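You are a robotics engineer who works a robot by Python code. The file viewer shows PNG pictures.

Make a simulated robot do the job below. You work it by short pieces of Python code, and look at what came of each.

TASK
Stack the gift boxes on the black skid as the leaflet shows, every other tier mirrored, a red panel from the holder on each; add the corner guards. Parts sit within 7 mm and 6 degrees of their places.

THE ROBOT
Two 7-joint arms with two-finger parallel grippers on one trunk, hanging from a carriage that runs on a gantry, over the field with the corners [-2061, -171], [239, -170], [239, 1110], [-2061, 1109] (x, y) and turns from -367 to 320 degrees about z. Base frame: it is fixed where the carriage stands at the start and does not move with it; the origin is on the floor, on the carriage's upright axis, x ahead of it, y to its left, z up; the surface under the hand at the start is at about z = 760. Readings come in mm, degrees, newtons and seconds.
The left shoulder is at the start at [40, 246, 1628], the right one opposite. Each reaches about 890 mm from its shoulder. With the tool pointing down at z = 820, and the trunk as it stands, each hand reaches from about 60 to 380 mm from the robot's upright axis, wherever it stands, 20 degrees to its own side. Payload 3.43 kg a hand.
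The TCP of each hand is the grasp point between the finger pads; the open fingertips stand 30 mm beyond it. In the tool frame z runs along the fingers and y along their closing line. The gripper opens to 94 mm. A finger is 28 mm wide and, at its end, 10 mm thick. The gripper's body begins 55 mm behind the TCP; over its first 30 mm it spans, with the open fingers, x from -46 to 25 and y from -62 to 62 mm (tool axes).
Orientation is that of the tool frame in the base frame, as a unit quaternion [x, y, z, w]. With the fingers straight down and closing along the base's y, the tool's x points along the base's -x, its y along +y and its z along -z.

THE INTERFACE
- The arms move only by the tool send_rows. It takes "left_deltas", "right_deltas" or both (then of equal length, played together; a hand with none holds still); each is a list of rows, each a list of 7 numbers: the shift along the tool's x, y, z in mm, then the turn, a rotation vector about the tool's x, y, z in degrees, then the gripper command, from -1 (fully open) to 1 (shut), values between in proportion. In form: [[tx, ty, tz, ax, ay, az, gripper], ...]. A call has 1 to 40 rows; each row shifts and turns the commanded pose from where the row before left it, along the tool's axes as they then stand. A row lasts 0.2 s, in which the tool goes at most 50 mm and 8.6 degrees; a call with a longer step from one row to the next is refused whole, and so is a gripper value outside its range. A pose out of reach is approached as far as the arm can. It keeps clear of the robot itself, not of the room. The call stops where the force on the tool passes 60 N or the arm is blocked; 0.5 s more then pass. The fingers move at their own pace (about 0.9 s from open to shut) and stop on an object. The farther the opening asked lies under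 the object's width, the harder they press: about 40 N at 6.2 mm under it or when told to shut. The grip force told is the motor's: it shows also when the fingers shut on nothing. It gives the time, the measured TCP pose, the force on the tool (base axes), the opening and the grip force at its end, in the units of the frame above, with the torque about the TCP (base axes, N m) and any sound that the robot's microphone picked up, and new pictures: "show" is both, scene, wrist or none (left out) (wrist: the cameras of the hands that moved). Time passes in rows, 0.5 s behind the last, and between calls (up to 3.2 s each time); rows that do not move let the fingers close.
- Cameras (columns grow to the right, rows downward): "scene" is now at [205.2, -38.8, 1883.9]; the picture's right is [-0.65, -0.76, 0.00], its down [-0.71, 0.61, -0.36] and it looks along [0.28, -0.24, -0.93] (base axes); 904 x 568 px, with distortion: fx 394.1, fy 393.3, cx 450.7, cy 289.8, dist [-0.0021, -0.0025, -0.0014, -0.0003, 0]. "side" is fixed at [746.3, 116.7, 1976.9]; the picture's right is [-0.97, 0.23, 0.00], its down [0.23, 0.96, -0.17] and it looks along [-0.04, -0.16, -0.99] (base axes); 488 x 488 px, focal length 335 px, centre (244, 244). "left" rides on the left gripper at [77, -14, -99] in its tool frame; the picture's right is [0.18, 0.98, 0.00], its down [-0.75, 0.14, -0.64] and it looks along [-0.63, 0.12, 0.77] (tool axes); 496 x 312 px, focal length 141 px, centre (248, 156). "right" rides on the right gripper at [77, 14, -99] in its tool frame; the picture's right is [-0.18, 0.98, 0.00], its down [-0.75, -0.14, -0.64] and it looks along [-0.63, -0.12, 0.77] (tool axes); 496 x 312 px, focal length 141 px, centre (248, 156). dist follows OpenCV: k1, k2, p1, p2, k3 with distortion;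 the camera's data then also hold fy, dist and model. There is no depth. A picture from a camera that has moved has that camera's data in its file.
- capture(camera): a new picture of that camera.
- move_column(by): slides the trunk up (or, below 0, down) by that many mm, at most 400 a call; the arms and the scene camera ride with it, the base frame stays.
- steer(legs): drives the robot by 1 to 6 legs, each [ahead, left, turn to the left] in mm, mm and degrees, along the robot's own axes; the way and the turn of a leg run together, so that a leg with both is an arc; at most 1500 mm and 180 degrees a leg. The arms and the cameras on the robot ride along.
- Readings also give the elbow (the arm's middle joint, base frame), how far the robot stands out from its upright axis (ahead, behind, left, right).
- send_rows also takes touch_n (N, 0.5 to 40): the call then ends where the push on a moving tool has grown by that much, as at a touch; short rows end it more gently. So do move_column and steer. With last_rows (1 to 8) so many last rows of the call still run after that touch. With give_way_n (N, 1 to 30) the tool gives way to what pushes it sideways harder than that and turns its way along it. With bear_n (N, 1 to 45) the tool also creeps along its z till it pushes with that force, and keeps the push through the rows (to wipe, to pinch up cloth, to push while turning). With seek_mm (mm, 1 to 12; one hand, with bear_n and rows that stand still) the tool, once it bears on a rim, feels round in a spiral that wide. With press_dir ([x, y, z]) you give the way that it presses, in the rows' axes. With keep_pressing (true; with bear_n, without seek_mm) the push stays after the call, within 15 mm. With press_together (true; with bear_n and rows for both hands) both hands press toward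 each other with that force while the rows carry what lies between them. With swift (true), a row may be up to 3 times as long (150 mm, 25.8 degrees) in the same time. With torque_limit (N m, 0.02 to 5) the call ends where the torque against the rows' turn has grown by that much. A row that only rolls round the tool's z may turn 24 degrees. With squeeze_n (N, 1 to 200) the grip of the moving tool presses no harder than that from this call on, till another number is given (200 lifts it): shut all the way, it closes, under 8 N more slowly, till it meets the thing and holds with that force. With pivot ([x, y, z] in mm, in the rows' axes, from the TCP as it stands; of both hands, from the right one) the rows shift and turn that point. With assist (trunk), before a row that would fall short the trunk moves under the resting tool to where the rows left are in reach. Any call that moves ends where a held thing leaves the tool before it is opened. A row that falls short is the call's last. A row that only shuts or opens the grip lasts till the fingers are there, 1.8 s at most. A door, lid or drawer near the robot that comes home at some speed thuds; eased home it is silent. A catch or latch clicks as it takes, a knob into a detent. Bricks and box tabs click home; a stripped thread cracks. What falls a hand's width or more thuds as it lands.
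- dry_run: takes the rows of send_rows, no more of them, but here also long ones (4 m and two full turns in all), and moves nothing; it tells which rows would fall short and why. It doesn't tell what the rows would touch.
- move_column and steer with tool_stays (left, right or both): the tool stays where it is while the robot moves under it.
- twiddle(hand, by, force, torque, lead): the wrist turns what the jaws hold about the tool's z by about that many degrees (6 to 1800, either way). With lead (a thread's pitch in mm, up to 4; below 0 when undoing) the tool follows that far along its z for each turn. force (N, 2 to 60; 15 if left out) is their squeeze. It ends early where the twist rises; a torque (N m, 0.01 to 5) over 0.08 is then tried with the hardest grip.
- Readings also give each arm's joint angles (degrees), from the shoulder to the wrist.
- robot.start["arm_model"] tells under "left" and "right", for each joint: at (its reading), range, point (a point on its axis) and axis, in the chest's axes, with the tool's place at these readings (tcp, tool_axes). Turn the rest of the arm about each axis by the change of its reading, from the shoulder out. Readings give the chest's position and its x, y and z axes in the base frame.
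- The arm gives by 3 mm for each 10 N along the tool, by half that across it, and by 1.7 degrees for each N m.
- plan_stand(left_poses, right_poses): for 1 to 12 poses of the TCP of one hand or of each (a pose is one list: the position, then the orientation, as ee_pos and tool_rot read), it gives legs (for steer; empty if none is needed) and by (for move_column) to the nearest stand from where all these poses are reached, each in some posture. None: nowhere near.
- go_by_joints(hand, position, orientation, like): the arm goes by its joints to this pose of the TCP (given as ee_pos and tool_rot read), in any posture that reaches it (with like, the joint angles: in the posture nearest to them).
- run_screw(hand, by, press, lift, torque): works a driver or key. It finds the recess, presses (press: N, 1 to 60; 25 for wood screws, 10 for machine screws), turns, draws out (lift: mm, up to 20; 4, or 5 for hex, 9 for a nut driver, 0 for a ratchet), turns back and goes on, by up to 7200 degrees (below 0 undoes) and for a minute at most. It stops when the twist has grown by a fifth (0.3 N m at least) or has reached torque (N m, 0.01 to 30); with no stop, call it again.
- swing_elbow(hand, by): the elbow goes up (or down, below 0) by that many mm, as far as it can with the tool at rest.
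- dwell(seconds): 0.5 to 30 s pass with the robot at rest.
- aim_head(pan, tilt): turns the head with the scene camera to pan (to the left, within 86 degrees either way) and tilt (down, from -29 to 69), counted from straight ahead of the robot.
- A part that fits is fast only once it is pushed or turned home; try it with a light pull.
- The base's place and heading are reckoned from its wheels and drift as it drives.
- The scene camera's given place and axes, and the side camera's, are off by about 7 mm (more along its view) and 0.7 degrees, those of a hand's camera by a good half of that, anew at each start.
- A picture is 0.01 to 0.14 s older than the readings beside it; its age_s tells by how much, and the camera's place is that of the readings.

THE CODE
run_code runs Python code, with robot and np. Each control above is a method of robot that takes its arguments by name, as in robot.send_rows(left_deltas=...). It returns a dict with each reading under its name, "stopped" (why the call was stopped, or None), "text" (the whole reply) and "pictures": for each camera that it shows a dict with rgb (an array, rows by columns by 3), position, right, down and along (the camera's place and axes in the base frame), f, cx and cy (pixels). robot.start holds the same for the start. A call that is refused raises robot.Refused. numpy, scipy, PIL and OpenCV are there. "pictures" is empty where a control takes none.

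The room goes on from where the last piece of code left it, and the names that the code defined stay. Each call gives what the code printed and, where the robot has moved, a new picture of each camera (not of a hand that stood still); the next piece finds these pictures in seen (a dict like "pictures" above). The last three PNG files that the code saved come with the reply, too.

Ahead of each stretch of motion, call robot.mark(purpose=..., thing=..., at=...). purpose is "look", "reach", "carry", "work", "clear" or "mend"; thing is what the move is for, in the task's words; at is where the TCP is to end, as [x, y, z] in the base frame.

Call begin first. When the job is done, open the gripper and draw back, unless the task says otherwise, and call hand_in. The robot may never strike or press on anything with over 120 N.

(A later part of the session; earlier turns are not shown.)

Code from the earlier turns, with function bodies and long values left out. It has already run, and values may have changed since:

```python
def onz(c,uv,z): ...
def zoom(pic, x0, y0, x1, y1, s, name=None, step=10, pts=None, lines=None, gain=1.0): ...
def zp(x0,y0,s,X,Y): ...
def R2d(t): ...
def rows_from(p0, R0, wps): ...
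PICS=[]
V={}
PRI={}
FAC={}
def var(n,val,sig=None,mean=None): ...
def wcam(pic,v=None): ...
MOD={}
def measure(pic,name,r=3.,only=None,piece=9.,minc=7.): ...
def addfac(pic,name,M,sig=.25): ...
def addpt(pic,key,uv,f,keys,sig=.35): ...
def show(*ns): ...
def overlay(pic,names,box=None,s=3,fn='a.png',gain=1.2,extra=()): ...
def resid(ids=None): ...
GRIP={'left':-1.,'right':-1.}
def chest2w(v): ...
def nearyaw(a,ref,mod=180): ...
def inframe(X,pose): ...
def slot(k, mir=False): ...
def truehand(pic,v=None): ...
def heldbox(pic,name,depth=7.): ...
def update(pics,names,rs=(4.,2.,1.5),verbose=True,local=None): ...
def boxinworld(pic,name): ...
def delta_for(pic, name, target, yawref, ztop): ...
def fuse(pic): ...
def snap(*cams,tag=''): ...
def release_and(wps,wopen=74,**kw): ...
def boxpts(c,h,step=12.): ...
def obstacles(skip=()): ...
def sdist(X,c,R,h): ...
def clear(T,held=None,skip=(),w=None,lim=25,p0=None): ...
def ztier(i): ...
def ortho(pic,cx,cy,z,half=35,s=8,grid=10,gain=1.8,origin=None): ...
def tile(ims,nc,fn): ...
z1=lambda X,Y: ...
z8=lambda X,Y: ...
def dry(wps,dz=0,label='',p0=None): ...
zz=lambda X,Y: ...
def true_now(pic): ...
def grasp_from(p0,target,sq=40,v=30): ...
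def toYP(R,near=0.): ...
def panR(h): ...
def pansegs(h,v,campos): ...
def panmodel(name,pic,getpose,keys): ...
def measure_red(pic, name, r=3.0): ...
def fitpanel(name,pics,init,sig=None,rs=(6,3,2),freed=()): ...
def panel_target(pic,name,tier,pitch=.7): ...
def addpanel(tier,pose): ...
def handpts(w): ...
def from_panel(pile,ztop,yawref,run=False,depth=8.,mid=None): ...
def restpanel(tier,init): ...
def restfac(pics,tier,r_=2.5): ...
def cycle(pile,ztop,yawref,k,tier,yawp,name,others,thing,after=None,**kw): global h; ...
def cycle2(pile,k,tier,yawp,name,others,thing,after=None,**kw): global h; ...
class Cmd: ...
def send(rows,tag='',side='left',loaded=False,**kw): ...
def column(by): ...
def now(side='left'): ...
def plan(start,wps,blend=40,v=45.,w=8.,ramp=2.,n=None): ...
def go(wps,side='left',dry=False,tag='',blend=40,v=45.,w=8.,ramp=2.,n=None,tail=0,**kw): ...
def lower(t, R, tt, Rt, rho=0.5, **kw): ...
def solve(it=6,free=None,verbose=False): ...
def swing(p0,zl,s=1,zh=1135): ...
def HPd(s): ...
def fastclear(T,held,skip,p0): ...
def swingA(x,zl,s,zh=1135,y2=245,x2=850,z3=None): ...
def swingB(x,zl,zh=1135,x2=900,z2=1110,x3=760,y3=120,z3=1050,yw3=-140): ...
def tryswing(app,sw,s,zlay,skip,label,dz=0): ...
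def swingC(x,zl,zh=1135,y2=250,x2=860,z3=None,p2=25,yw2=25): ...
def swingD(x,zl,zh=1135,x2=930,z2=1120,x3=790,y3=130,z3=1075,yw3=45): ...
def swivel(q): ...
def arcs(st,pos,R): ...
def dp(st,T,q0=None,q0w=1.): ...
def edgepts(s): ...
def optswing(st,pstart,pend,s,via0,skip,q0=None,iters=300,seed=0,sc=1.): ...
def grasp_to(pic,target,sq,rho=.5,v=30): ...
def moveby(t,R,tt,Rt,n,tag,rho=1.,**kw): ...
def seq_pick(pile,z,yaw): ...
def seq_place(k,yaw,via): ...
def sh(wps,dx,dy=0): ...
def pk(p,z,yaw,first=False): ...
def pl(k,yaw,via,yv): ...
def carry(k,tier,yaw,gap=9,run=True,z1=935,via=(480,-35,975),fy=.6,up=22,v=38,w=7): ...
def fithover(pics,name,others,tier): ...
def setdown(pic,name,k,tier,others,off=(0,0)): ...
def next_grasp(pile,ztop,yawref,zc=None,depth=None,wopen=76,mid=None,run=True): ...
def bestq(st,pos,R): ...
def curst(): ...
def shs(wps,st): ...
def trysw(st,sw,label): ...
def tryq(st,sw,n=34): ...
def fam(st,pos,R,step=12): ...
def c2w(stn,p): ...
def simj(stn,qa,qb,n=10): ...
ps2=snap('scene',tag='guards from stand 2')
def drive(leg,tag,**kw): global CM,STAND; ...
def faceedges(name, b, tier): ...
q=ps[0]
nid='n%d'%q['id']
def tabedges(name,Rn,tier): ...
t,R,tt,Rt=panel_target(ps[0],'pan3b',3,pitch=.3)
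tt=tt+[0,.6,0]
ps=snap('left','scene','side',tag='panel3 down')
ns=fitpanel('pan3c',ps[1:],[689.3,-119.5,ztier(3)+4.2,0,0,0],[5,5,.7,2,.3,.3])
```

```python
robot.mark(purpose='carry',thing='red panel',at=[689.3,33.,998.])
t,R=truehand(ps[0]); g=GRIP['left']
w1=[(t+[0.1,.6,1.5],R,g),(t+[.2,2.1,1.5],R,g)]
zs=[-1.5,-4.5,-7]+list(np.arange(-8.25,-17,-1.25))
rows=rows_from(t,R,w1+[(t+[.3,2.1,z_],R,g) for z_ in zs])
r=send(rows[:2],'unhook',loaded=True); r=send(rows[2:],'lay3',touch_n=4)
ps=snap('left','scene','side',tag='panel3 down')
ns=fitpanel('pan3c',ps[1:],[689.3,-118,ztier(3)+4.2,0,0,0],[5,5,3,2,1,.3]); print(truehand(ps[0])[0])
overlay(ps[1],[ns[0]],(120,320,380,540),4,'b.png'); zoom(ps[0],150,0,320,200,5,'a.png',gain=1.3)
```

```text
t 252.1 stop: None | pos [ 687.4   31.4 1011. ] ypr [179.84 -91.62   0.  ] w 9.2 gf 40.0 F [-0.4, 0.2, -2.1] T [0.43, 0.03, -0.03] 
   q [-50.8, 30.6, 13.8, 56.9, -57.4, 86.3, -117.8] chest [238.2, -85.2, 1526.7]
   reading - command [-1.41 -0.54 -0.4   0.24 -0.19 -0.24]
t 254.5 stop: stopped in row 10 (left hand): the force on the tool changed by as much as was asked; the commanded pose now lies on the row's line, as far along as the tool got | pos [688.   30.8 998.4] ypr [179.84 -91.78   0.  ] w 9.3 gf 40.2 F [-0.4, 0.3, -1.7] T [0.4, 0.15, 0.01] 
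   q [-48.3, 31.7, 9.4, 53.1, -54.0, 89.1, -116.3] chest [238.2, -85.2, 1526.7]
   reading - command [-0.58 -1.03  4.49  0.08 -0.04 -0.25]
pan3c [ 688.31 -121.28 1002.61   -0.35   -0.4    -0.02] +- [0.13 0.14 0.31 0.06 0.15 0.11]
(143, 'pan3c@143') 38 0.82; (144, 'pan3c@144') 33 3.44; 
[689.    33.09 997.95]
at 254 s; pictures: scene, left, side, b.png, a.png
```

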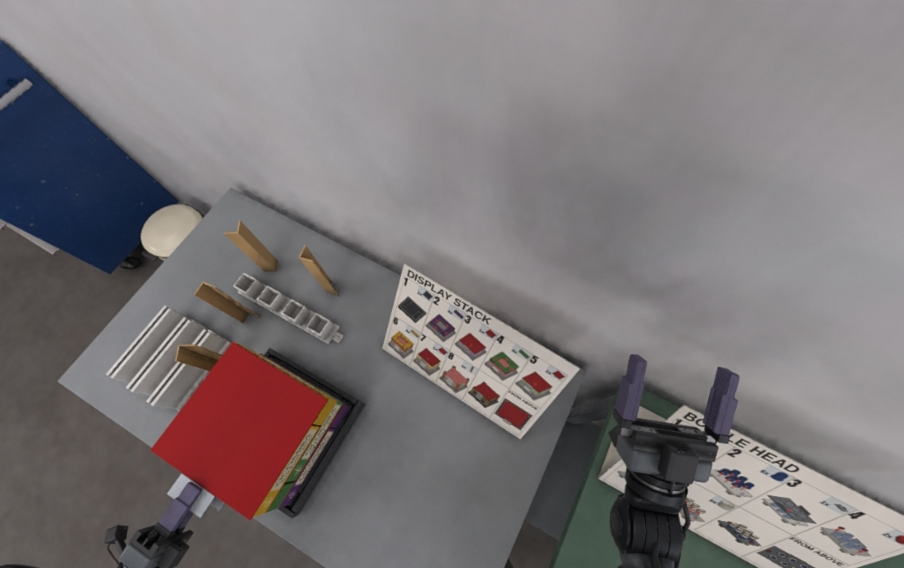

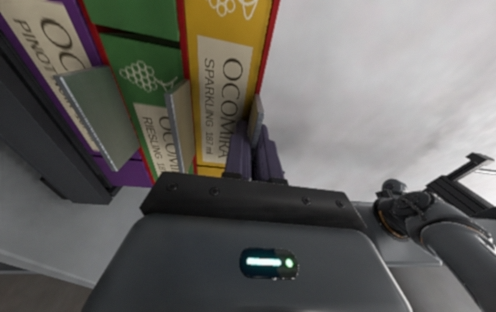

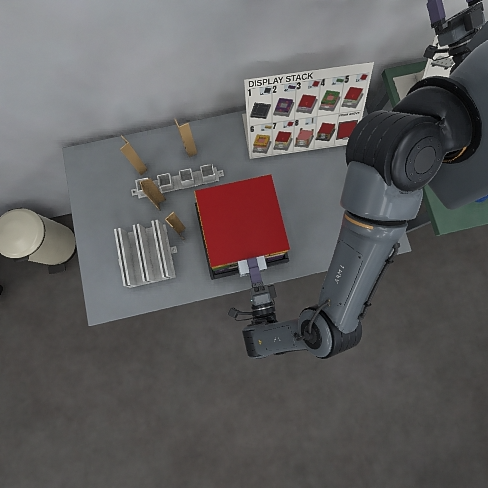

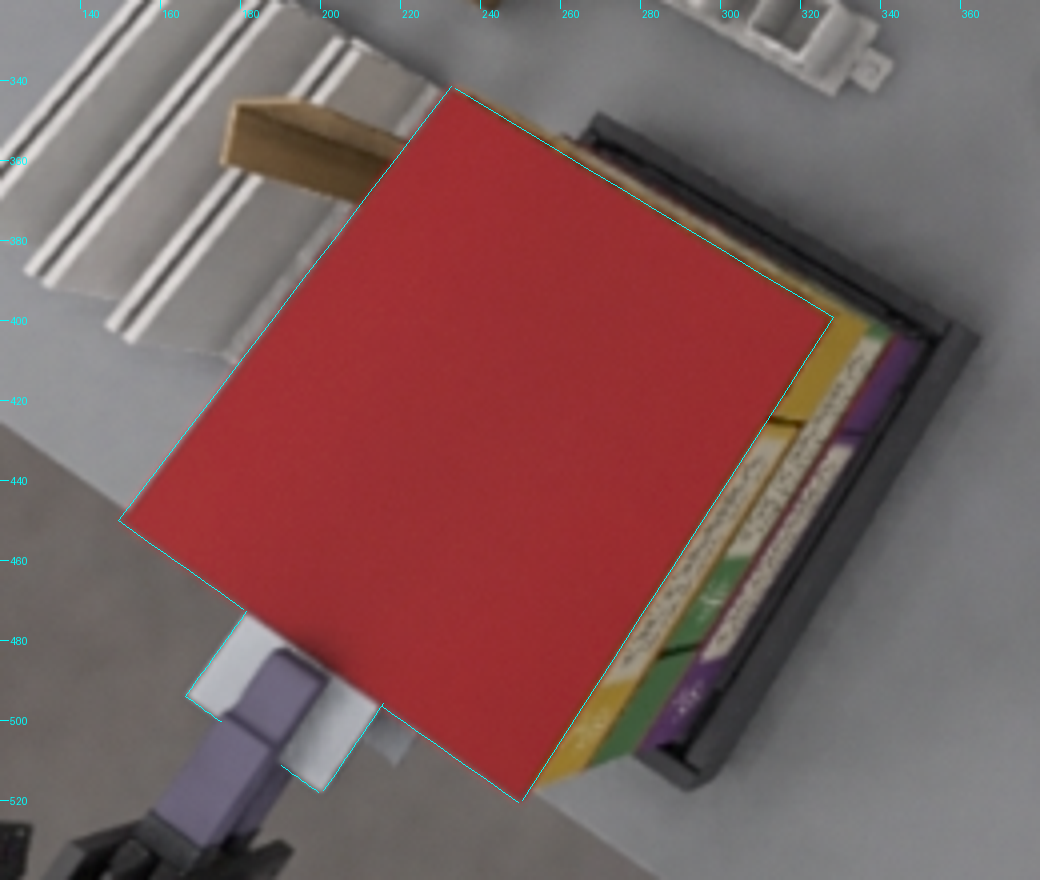

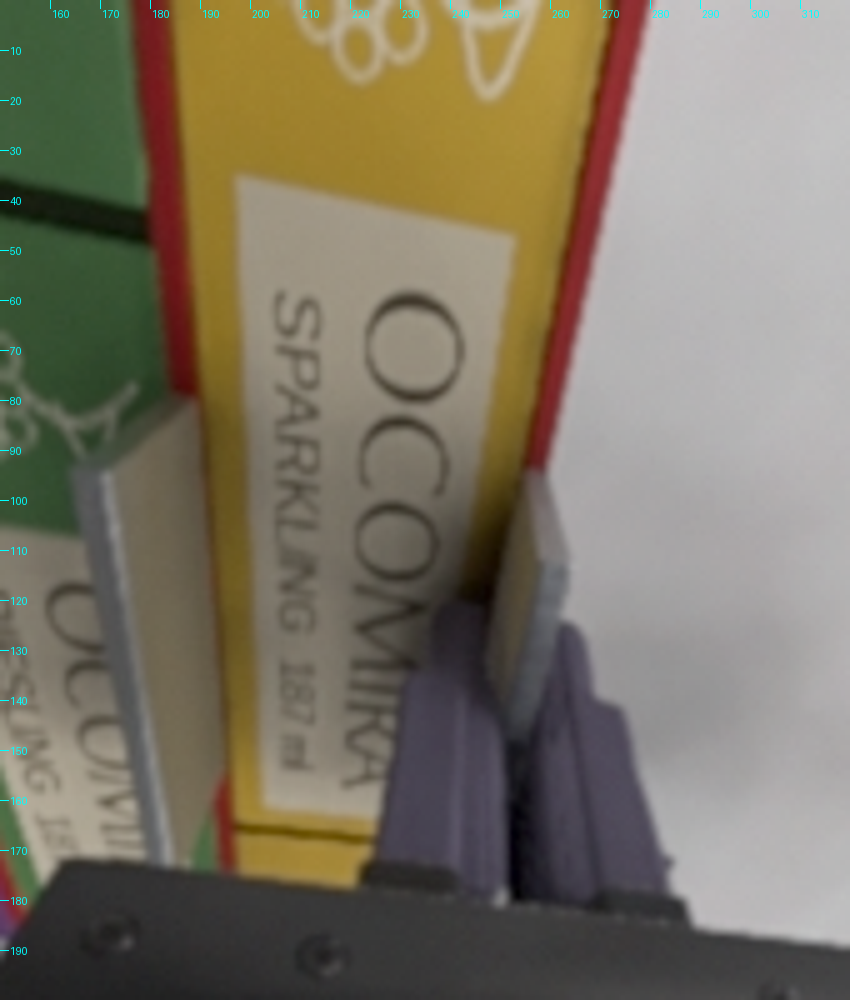

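```python
for k in [k for k in FAC if str(k[1]).startswith('pan3c')]: FAC.pop(k)
for p in PICS[139:]:
    if 'n%d'%p['id'] in V: V['n%d'%p['id']][:]=0
ns=fitpanel('pan3d',ps[1:],[689.3,-118,ztier(3)+4.4,0,0,0],[5,5,1,2,.5,.3])
overlay(ps[2],[ns[1]],(180,160,310,290),7,'c.png')
```

```text
pan3d [ 688.31 -117.41  999.38   -0.23   -0.46    0.19] +- [0.22 0.3  0.66 0.09 0.19 0.15]
(143, 'pan3d@143') 38 0.42; (144, 'pan3d@144') 32 0.38;
at 254 s; pictures: c.png
```

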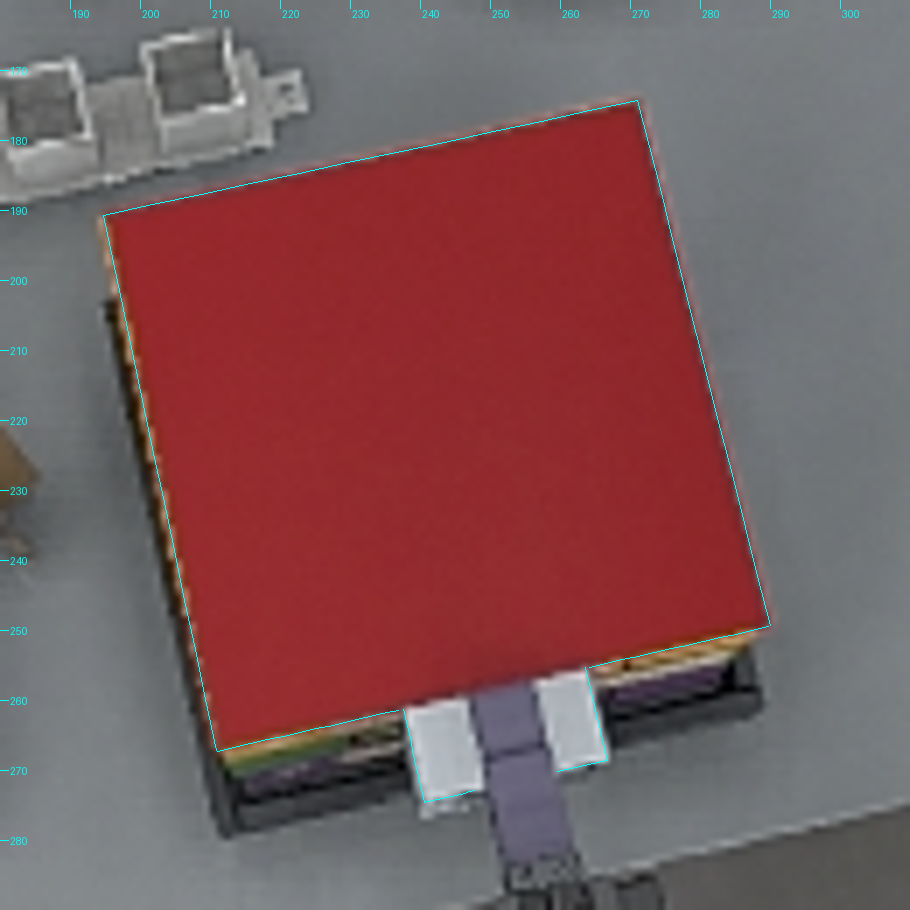

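```python
addpanel(3,V['pan3d']); restpanel(3,V['pan3d'])
print([k for k in V if k.startswith('g')],[ (k,V[k]) for k in V if k.startswith('g')])
sc3=ps[1]; sc2=ps2; sc1=PICS[90]; sd=ps[2]; print(sc1['cam'],sc2['cam'],sc2['id'])
tile([zoom(sc3,165,205,355,395,5,gain=1.2),zoom(sc2,175,150,365,340,5,gain=1.2)],2,'a.png')
tile([zoom(sd,105,110,215,250,7,gain=1.2)],1,'b.png')
tile([zoom(PICS[98],80,30,220,140,6,gain=1.2),zoom(PICS[101],70,35,210,145,6,gain=1.2),zoom(PICS[129],65,60,205,170,6,gain=1.2),zoom(PICS[129],85,120,225,230,6,gain=1.2)],2,'c.png')
```

```text
['g1', 'g2', 'g3', 'g4'] [('g1', array([ 981.2 , -447.19,  981.76])), ('g2', array([ 814.16, -464.98,  981.82])), ('g3', array([ 967.53, -310.34,  981.84])), ('g4', array([ 913.9 , -175.34,  981.76]))]
scene scene 125
at 254 s; pictures: a.png, b.png, c.png
```

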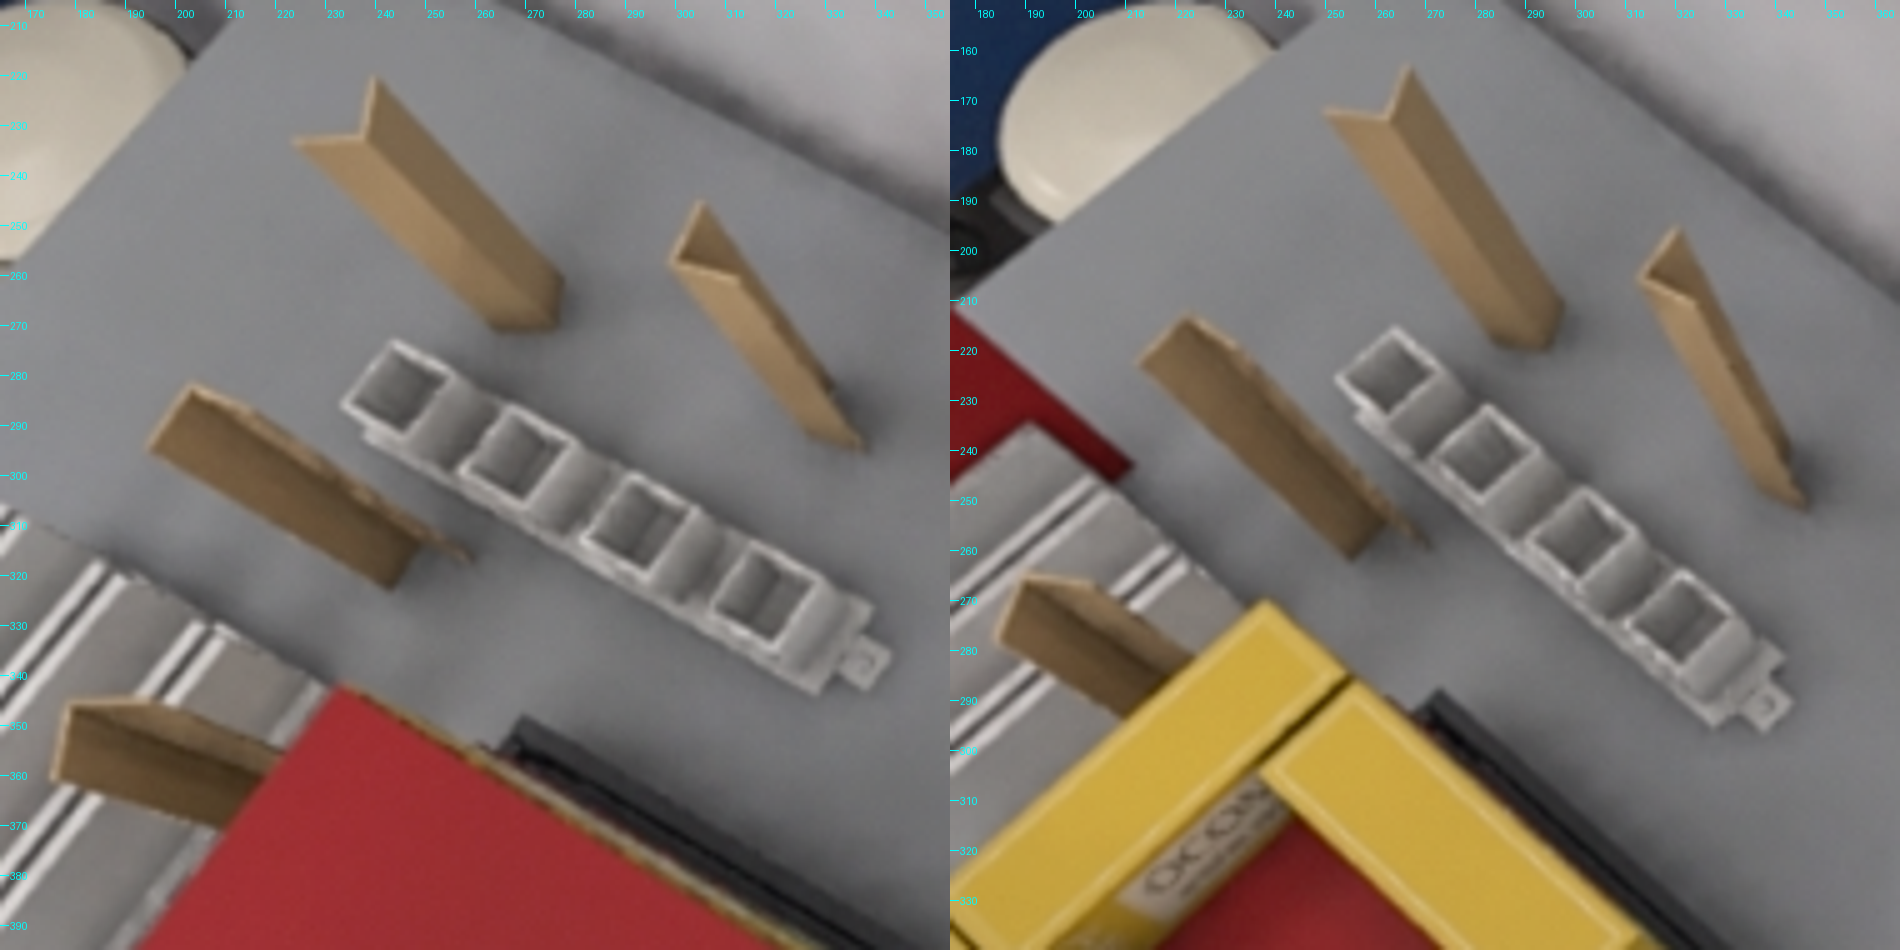

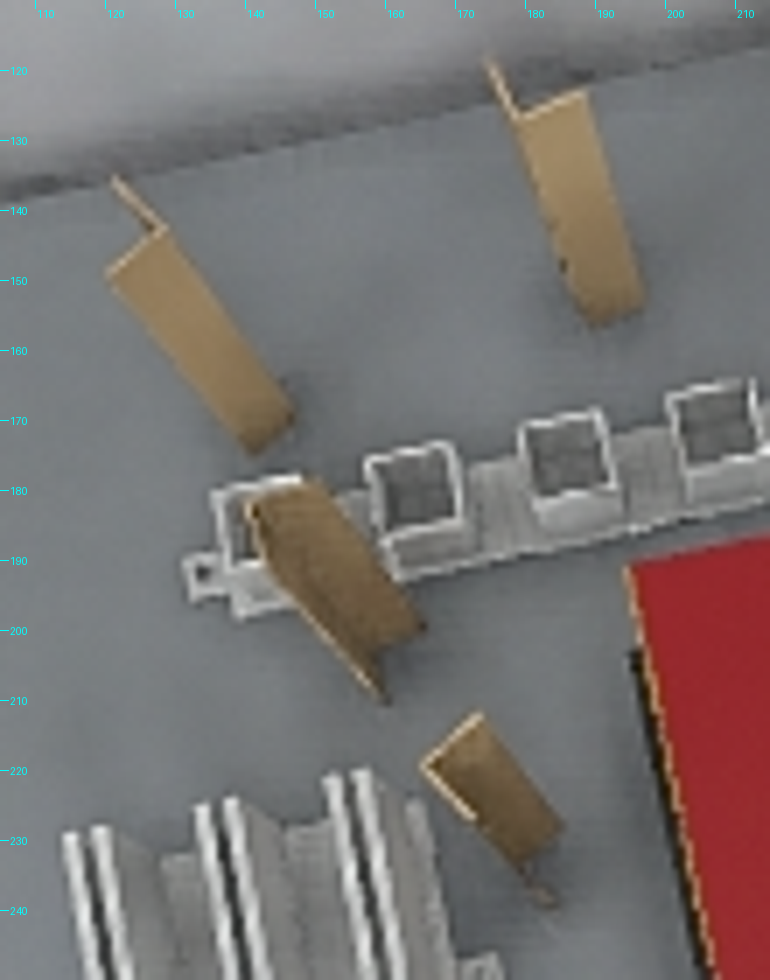

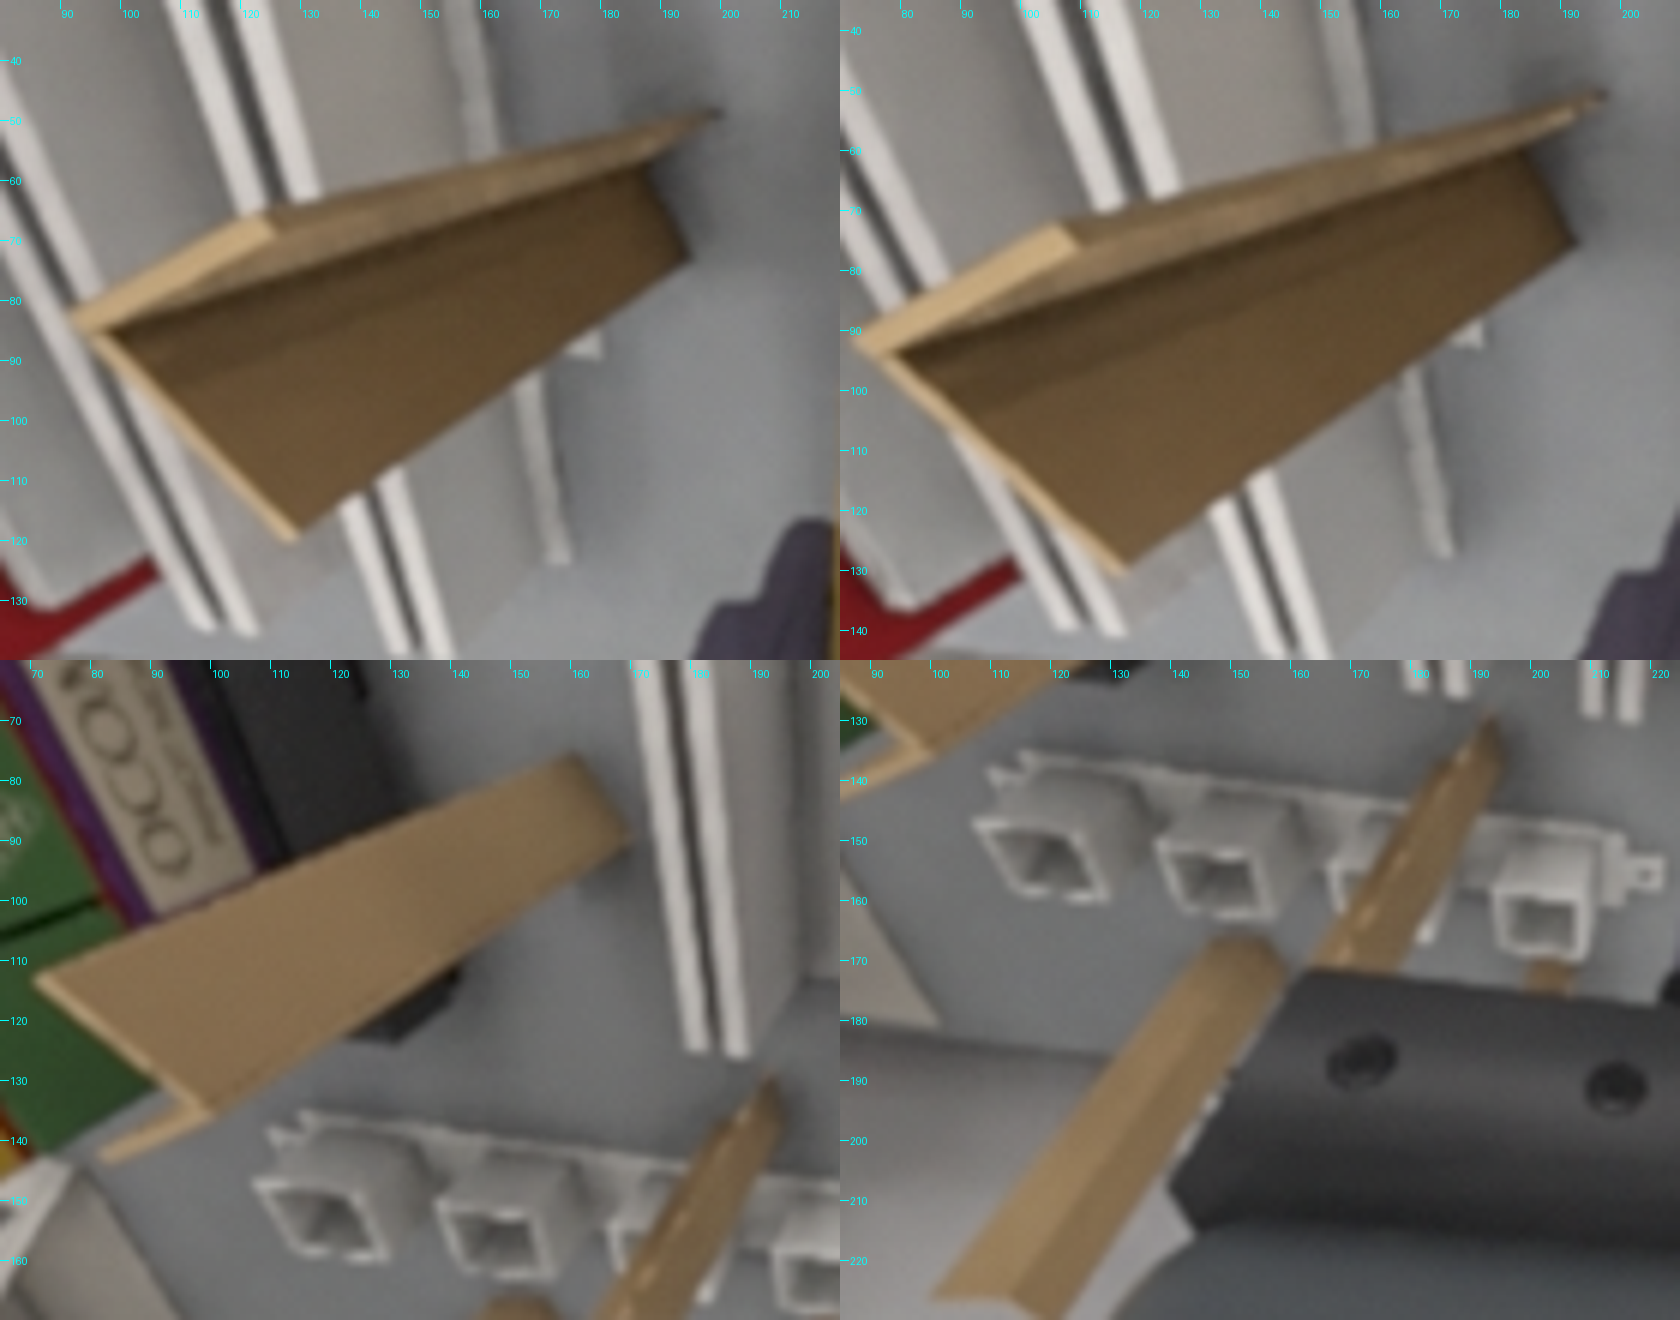

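```python
var('gd',[35,3,222.5],[3,1,3])
def gloc(G,v,a,b,top=1.):
    p=np.array(G[:2])+R2d(G[2])@[a,b]; return np.r_[p,v['zt'][0]+top*v['gd'][2]]
def gpt(name,key,top=1.):
    def f(v):
        L,t,_=v['gd']; a,b={'O':(0,0),'I':(t,t),'C':(t/2,t/2),'Ao':(L,0),'Ai':(L,t),'A':(L,t/2),'Bo':(0,L),'Bi':(t,L),'B':(t/2,L)}[key]; return gloc(v[name],v,a,b,top)
    return f
def zz_(pic,x0,y0,s,pts): return [(pic,k,zp(x0,y0,s,*p)) for k,p in pts]
# first find leg directions from the scene picture
for g_,pts in (('g1',[(364,139),(293,142),(377,77)]),('g2',[(670,263),(703,202),(741,280)]),('g3',[(192,385),(149,447),(250,408)]),('g4',[(69,705),(53,778),(143,699)])):
    X=[onz(wcam(sc3),zp(165,205,5,*p),981).ravel() for p in pts]; print(g_,X[0].round(1),[(round(np.degrees(np.arctan2(*(x_-X[0])[1::-1])),1),round(np.linalg.norm(x_-X[0]),1)) for x_ in X[1:]])
```

```text
g1 [ 980.8 -447.9  981. ] [(np.float64(31.5), np.float64(33.2)), (np.float64(-60.6), np.float64(33.9))]
g2 [ 815.1 -464.5  981. ] [(np.float64(-80.4), np.float64(33.5)), (np.float64(-165.7), np.float64(34.8))]
g3 [ 966.4 -312.1  981. ] [(np.float64(96.3), np.float64(32.3)), (np.float64(-172.7), np.float64(30.5))]
g4 [ 912.4 -174.5  981. ] [(np.float64(120.6), np.float64(31.0)), (np.float64(-146.4), np.float64(30.7))]
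at 254 s; pictures: none, as the robot has not moved
```

```python
for k in [k for k in FAC if str(k[1]).startswith('g') and len(str(k[1]))<=3]: print('old',k)
GN={'G_1':(980.8,-447.9,-60),'G_2':(815,-464.8,-168),'G_3':(967,-311.5,97),'G_4':(913.5,-175,122)}
for k,v_ in GN.items(): var(k,v_)
obs={'G_4':zz_(PICS[98],80,30,6,[('O',(68,320)),('Bo',(263,215)),('Bi',(278,236)),('I',(106,331)),('Ai',(300,537)),('Ao',(290,544)),('Ai0',(692,258))])
        +zz_(PICS[101],70,35,6,[('O',(12,343)),('Bo',(223,221)),('Bi',(243,246)),('I',(56,351)),('Ai',(290,569)),('Ao',(279,577)),('Ai0',(739,244))])
        +zz_(PICS[129],65,60,6,[('Ao',(44,312)),('Ai',(33,321)),('O',(215,453)),('B',(100,497)),('Ao0',(575,92)),('O0',(632,180))])
        +zz_(sc3,165,205,5,[('C',(70,706)),('A',(54,778)),('B',(143,699))])+zz_(sd,105,110,7,[('C',(424,766)),('B',(482,714)),('A',(474,820))]),
     'G_1':zz_(sc3,165,205,5,[('C',(363,138)),('B',(293,142)),('A',(377,77)),('Bo0',(495,331)),('O0',(556,331)),('Ao0',(565,280))])+zz_(sc2,175,150,5,[('C',(439,119)),('B',(373,111)),('A',(460,67)),('Bo0',(541,343)),('O0',(599,351)),('Ao0',(617,305))])+zz_(sd,105,110,7,[('C',(164,231)),('A',(113,176)),('B',(108,275))]),
     'G_2':zz_(sc3,165,205,5,[('C',(672,262)),('B',(703,202)),('A',(741,280)),('O0',(806,436)),('A0',(866,451))])+zz_(sc2,175,150,5,[('C',(691,276)),('B',(728,228)),('A',(747,302))])+zz_(sd,105,110,7,[('C',(520,120)),('B',(488,59)),('A',(586,92))]),
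     'G_3':zz_(sc3,165,205,5,[('C',(193,387)),('A',(149,447)),('B',(250,408)),('Ai0',(392,590)),('B0',(475,563))])+zz_(sc2,175,150,5,[('C',(239,318)),('A',(189,362)),('B',(288,346)),('Ai0',(403,560)),('B0',(482,549))])+zz_(sd,105,110,7,[('A0',(387,702)),('Bi0',(428,628))])}
fr=set(['gd'])
for g_,L_ in obs.items():
    fr.add(g_)
    for pic,k,uv in L_:
        top=0. if k.endswith('0') else 1.; addpt(pic,g_+k,uv,gpt(g_,k.rstrip('0'),top),[g_,'gd','zt'],sig=.4)
        if pic['cam']!='side': fr.add('n%d'%pic['id'])
def gmodel(name):
    def f(v):
        L,t,_=v['gd']; P=[(0,0),(L,0),(L,t),(t,t),(t,L),(0,L)]; G=v[name]; S_=[]
        for i in range(6): S_.append([gloc(G,v,*P[i]),gloc(G,v,*P[(i+1)%6])])
        for i in range(6): S_.append([gloc(G,v,*P[i]),gloc(G,v,*P[i],0.)])
        for i in range(6): S_.append([gloc(G,v,*P[i],0.),gloc(G,v,*P[(i+1)%6],0.)])
        return np.array(S_)
    MOD[name]=([name,'gd','zt'],f,['edge']*18)
for g_ in GN: gmodel(g_)
solve(it=8,free=fr); show('gd',*GN); print(V['zt'])
for g_,L_ in obs.items(): print(g_,[(p['id'],k,(FAC[(p['id'],g_+k)][1](V)*.4).round(1).tolist()) for p,k,uv in L_ if np.abs(FAC[(p['id'],g_+k)][1](V)*.4).max()>.7])
tile([overlay(PICS[98],list(GN),(80,30,220,140),6,None),overlay(PICS[129],list(GN),(65,60,205,170),6,None),overlay(PICS[129],list(GN),(85,120,225,230),6,None),overlay(PICS[131],list(GN),(100,100,240,210),6,None)],2,'a.png')
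tile([overlay(sc3,list(GN),(165,205,355,395),5,None),overlay(sd,list(GN),(105,110,200,250),7,None)],2,'b.png')
```

```text
old (0, 'g1')
old (1, 'g1')
old (0, 'g2')
old (1, 'g2')
old (0, 'g3')
old (1, 'g3')
old (0, 'g4')
old (1, 'g4')
old ('c', 'g1')
gd [ 34.53   2.67 220.66] +- [0.15 0.13 0.31]
G_1 [ 981.01 -448.13  -60.24] +- [0.49 0.48 0.86]
G_2 [ 816.24 -464.23 -167.43] +- [0.5  0.44 0.87]
G_3 [ 969.29 -313.83   95.38] +- [0.55 0.48 0.88]
G_4 [ 915.85 -175.8   120.52] +- [0.36 0.23 0.2 ]
[758.39]
G_4 [(101, 'O', [0.6, -0.9]), (143, 'B', [1.2, 0.3])]
G_1 []
G_2 []
G_3 [(143, 'B', [0.8, 0.7]), (125, 'C', [0.1, -1.1])]
at 254 s; pictures: a.png, b.png
```

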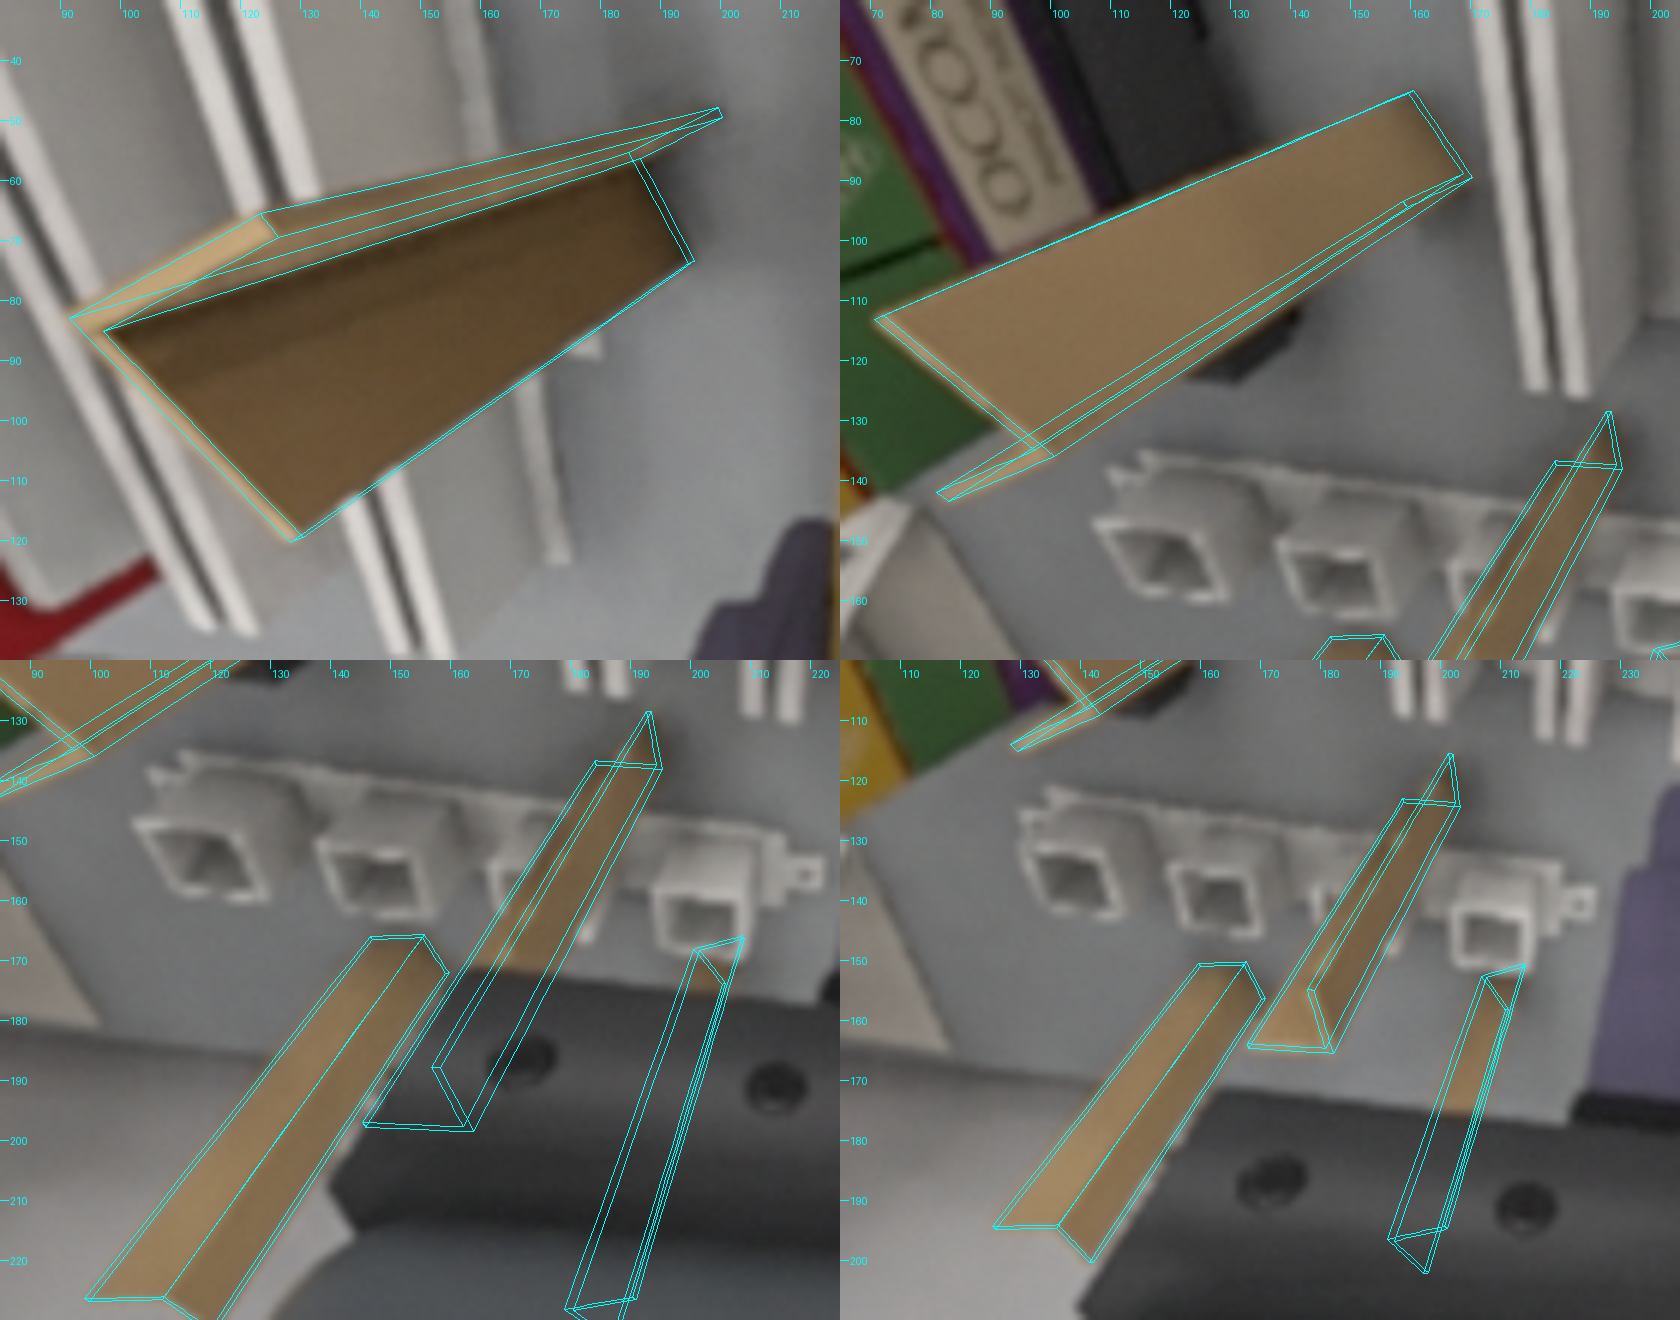

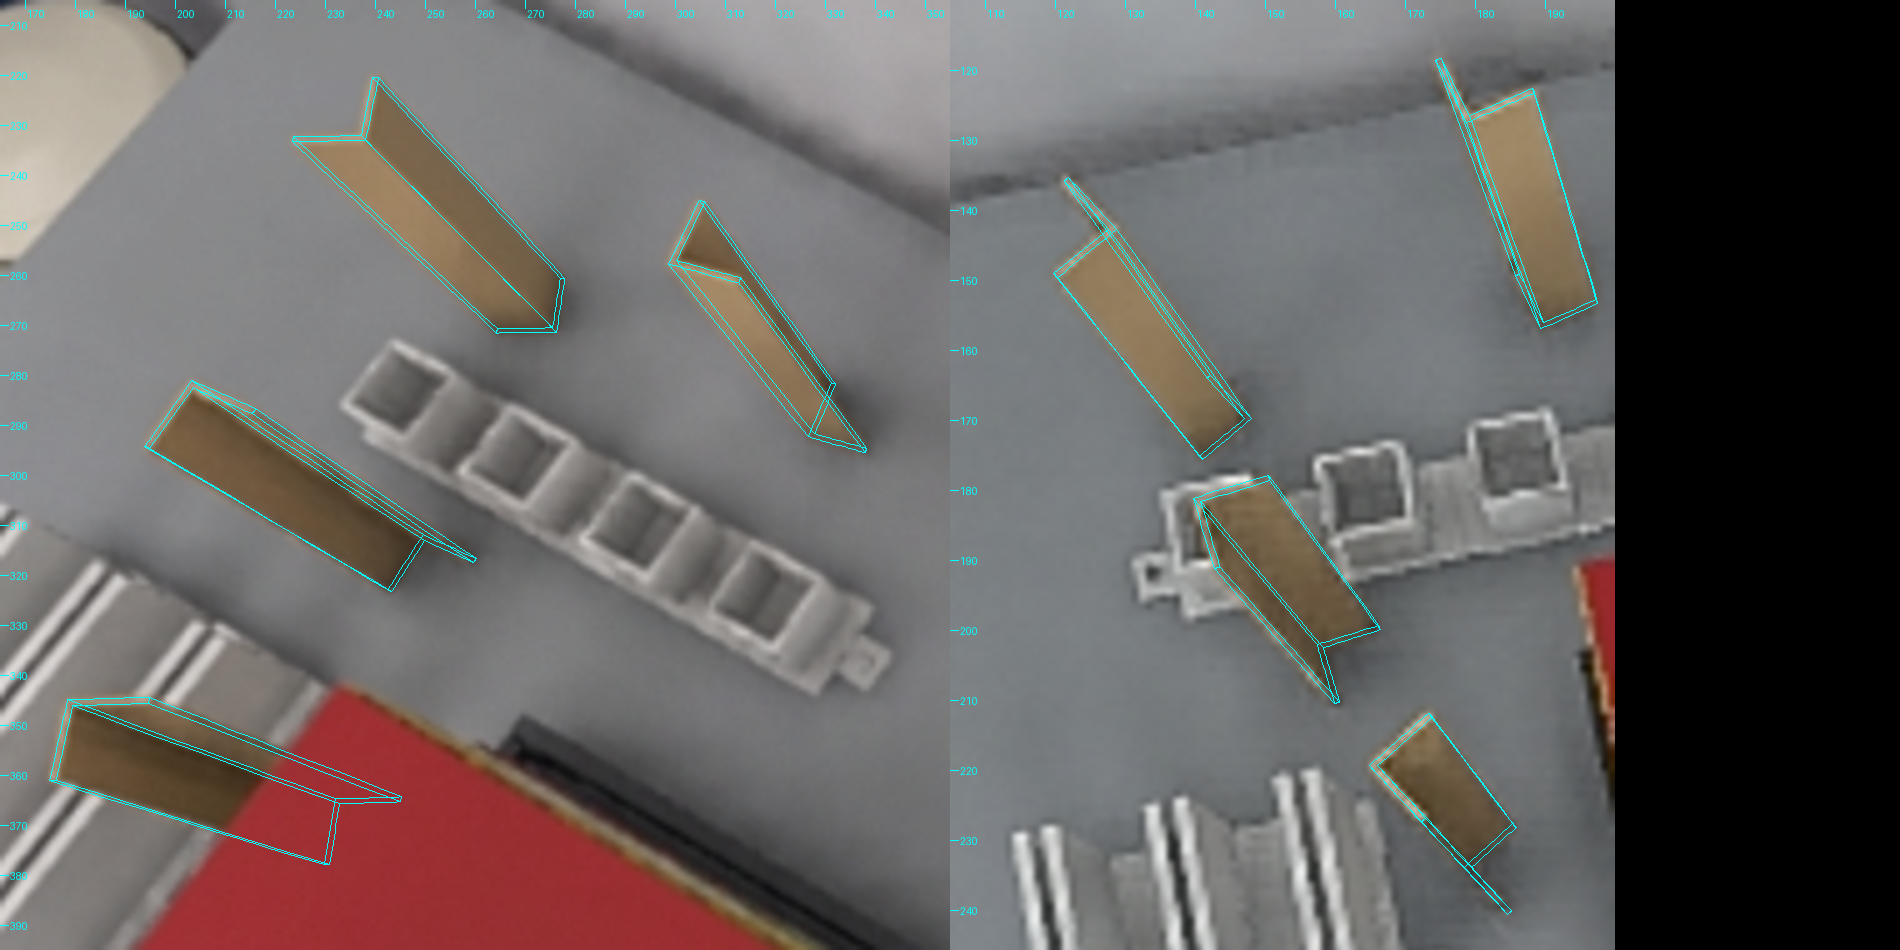

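```python
print([(p['id'],p['tag'],(wcam(p)['position']-[*V['sk'][:2],817]).round().tolist()) for p in PICS[:56] if p['cam']=='left'])
tile([zoom(PICS[102],335,10,435,150,7,gain=1.2),zoom(PICS[105],335,10,435,150,7,gain=1.2)],2,'a.png')
tile([zoom(sc3,605,345,755,450,6,gain=1.8),zoom(PICS[105],205,105,305,190,8,gain=1.8)],2,'b.png')
qr=snap('right',tag='fingers'); zoom(qr,140,105,380,205,7,'c.png',gain=1.8)
```

```text
[(2, 'start', [-305.0, 122.0, 353.0]), (6, 'after drive', [-258.0, -295.0, 352.0]), (8, 'over P1 high', [-296.0, -64.0, 375.0]), (11, 'over P1', [-296.0, -64.0, 220.0]), (14, 'grip P1 top', [-298.0, -64.0, 148.0]), (15, 'grip P1 top b', [-298.0, -63.0, 147.0]), (16, 'hover b1', [76.0, 48.0, 170.0]), (19, 'set b1', [76.0, 49.0, 149.0]), (20, 'over P1l', [-295.0, -64.0, 166.0]), (23, 'hover b2', [-108.0, -110.0, 214.0]), (26, 'set hb2', [-108.0, -106.0, 151.0]), (27, 'hover b3', [-50.0, 75.0, 215.0]), (30, 'set hb3', [-49.0, 76.0, 150.0]), (31, 'hover b4', [-107.0, 110.0, 214.0]), (34, 'set hb4', [-109.0, 108.0, 151.0]), (36, 'over tab1', [268.0, 77.0, 378.0]), (39, 'grip tab1', [267.0, 81.0, 324.0]), (42, 'panel1 lifted', [268.0, 80.0, 416.0]), (45, 'panel1 level', [-79.0, 257.0, 190.0]), (48, 'panel1 hover', [-78.0, 255.0, 111.0]), (51, 'panel1 down', [-80.0, 259.0, 67.0]), (54, 'over G1', [-380.0, -52.0, 196.0])]
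at 254 s; pictures: a.png, b.png, c.png
```

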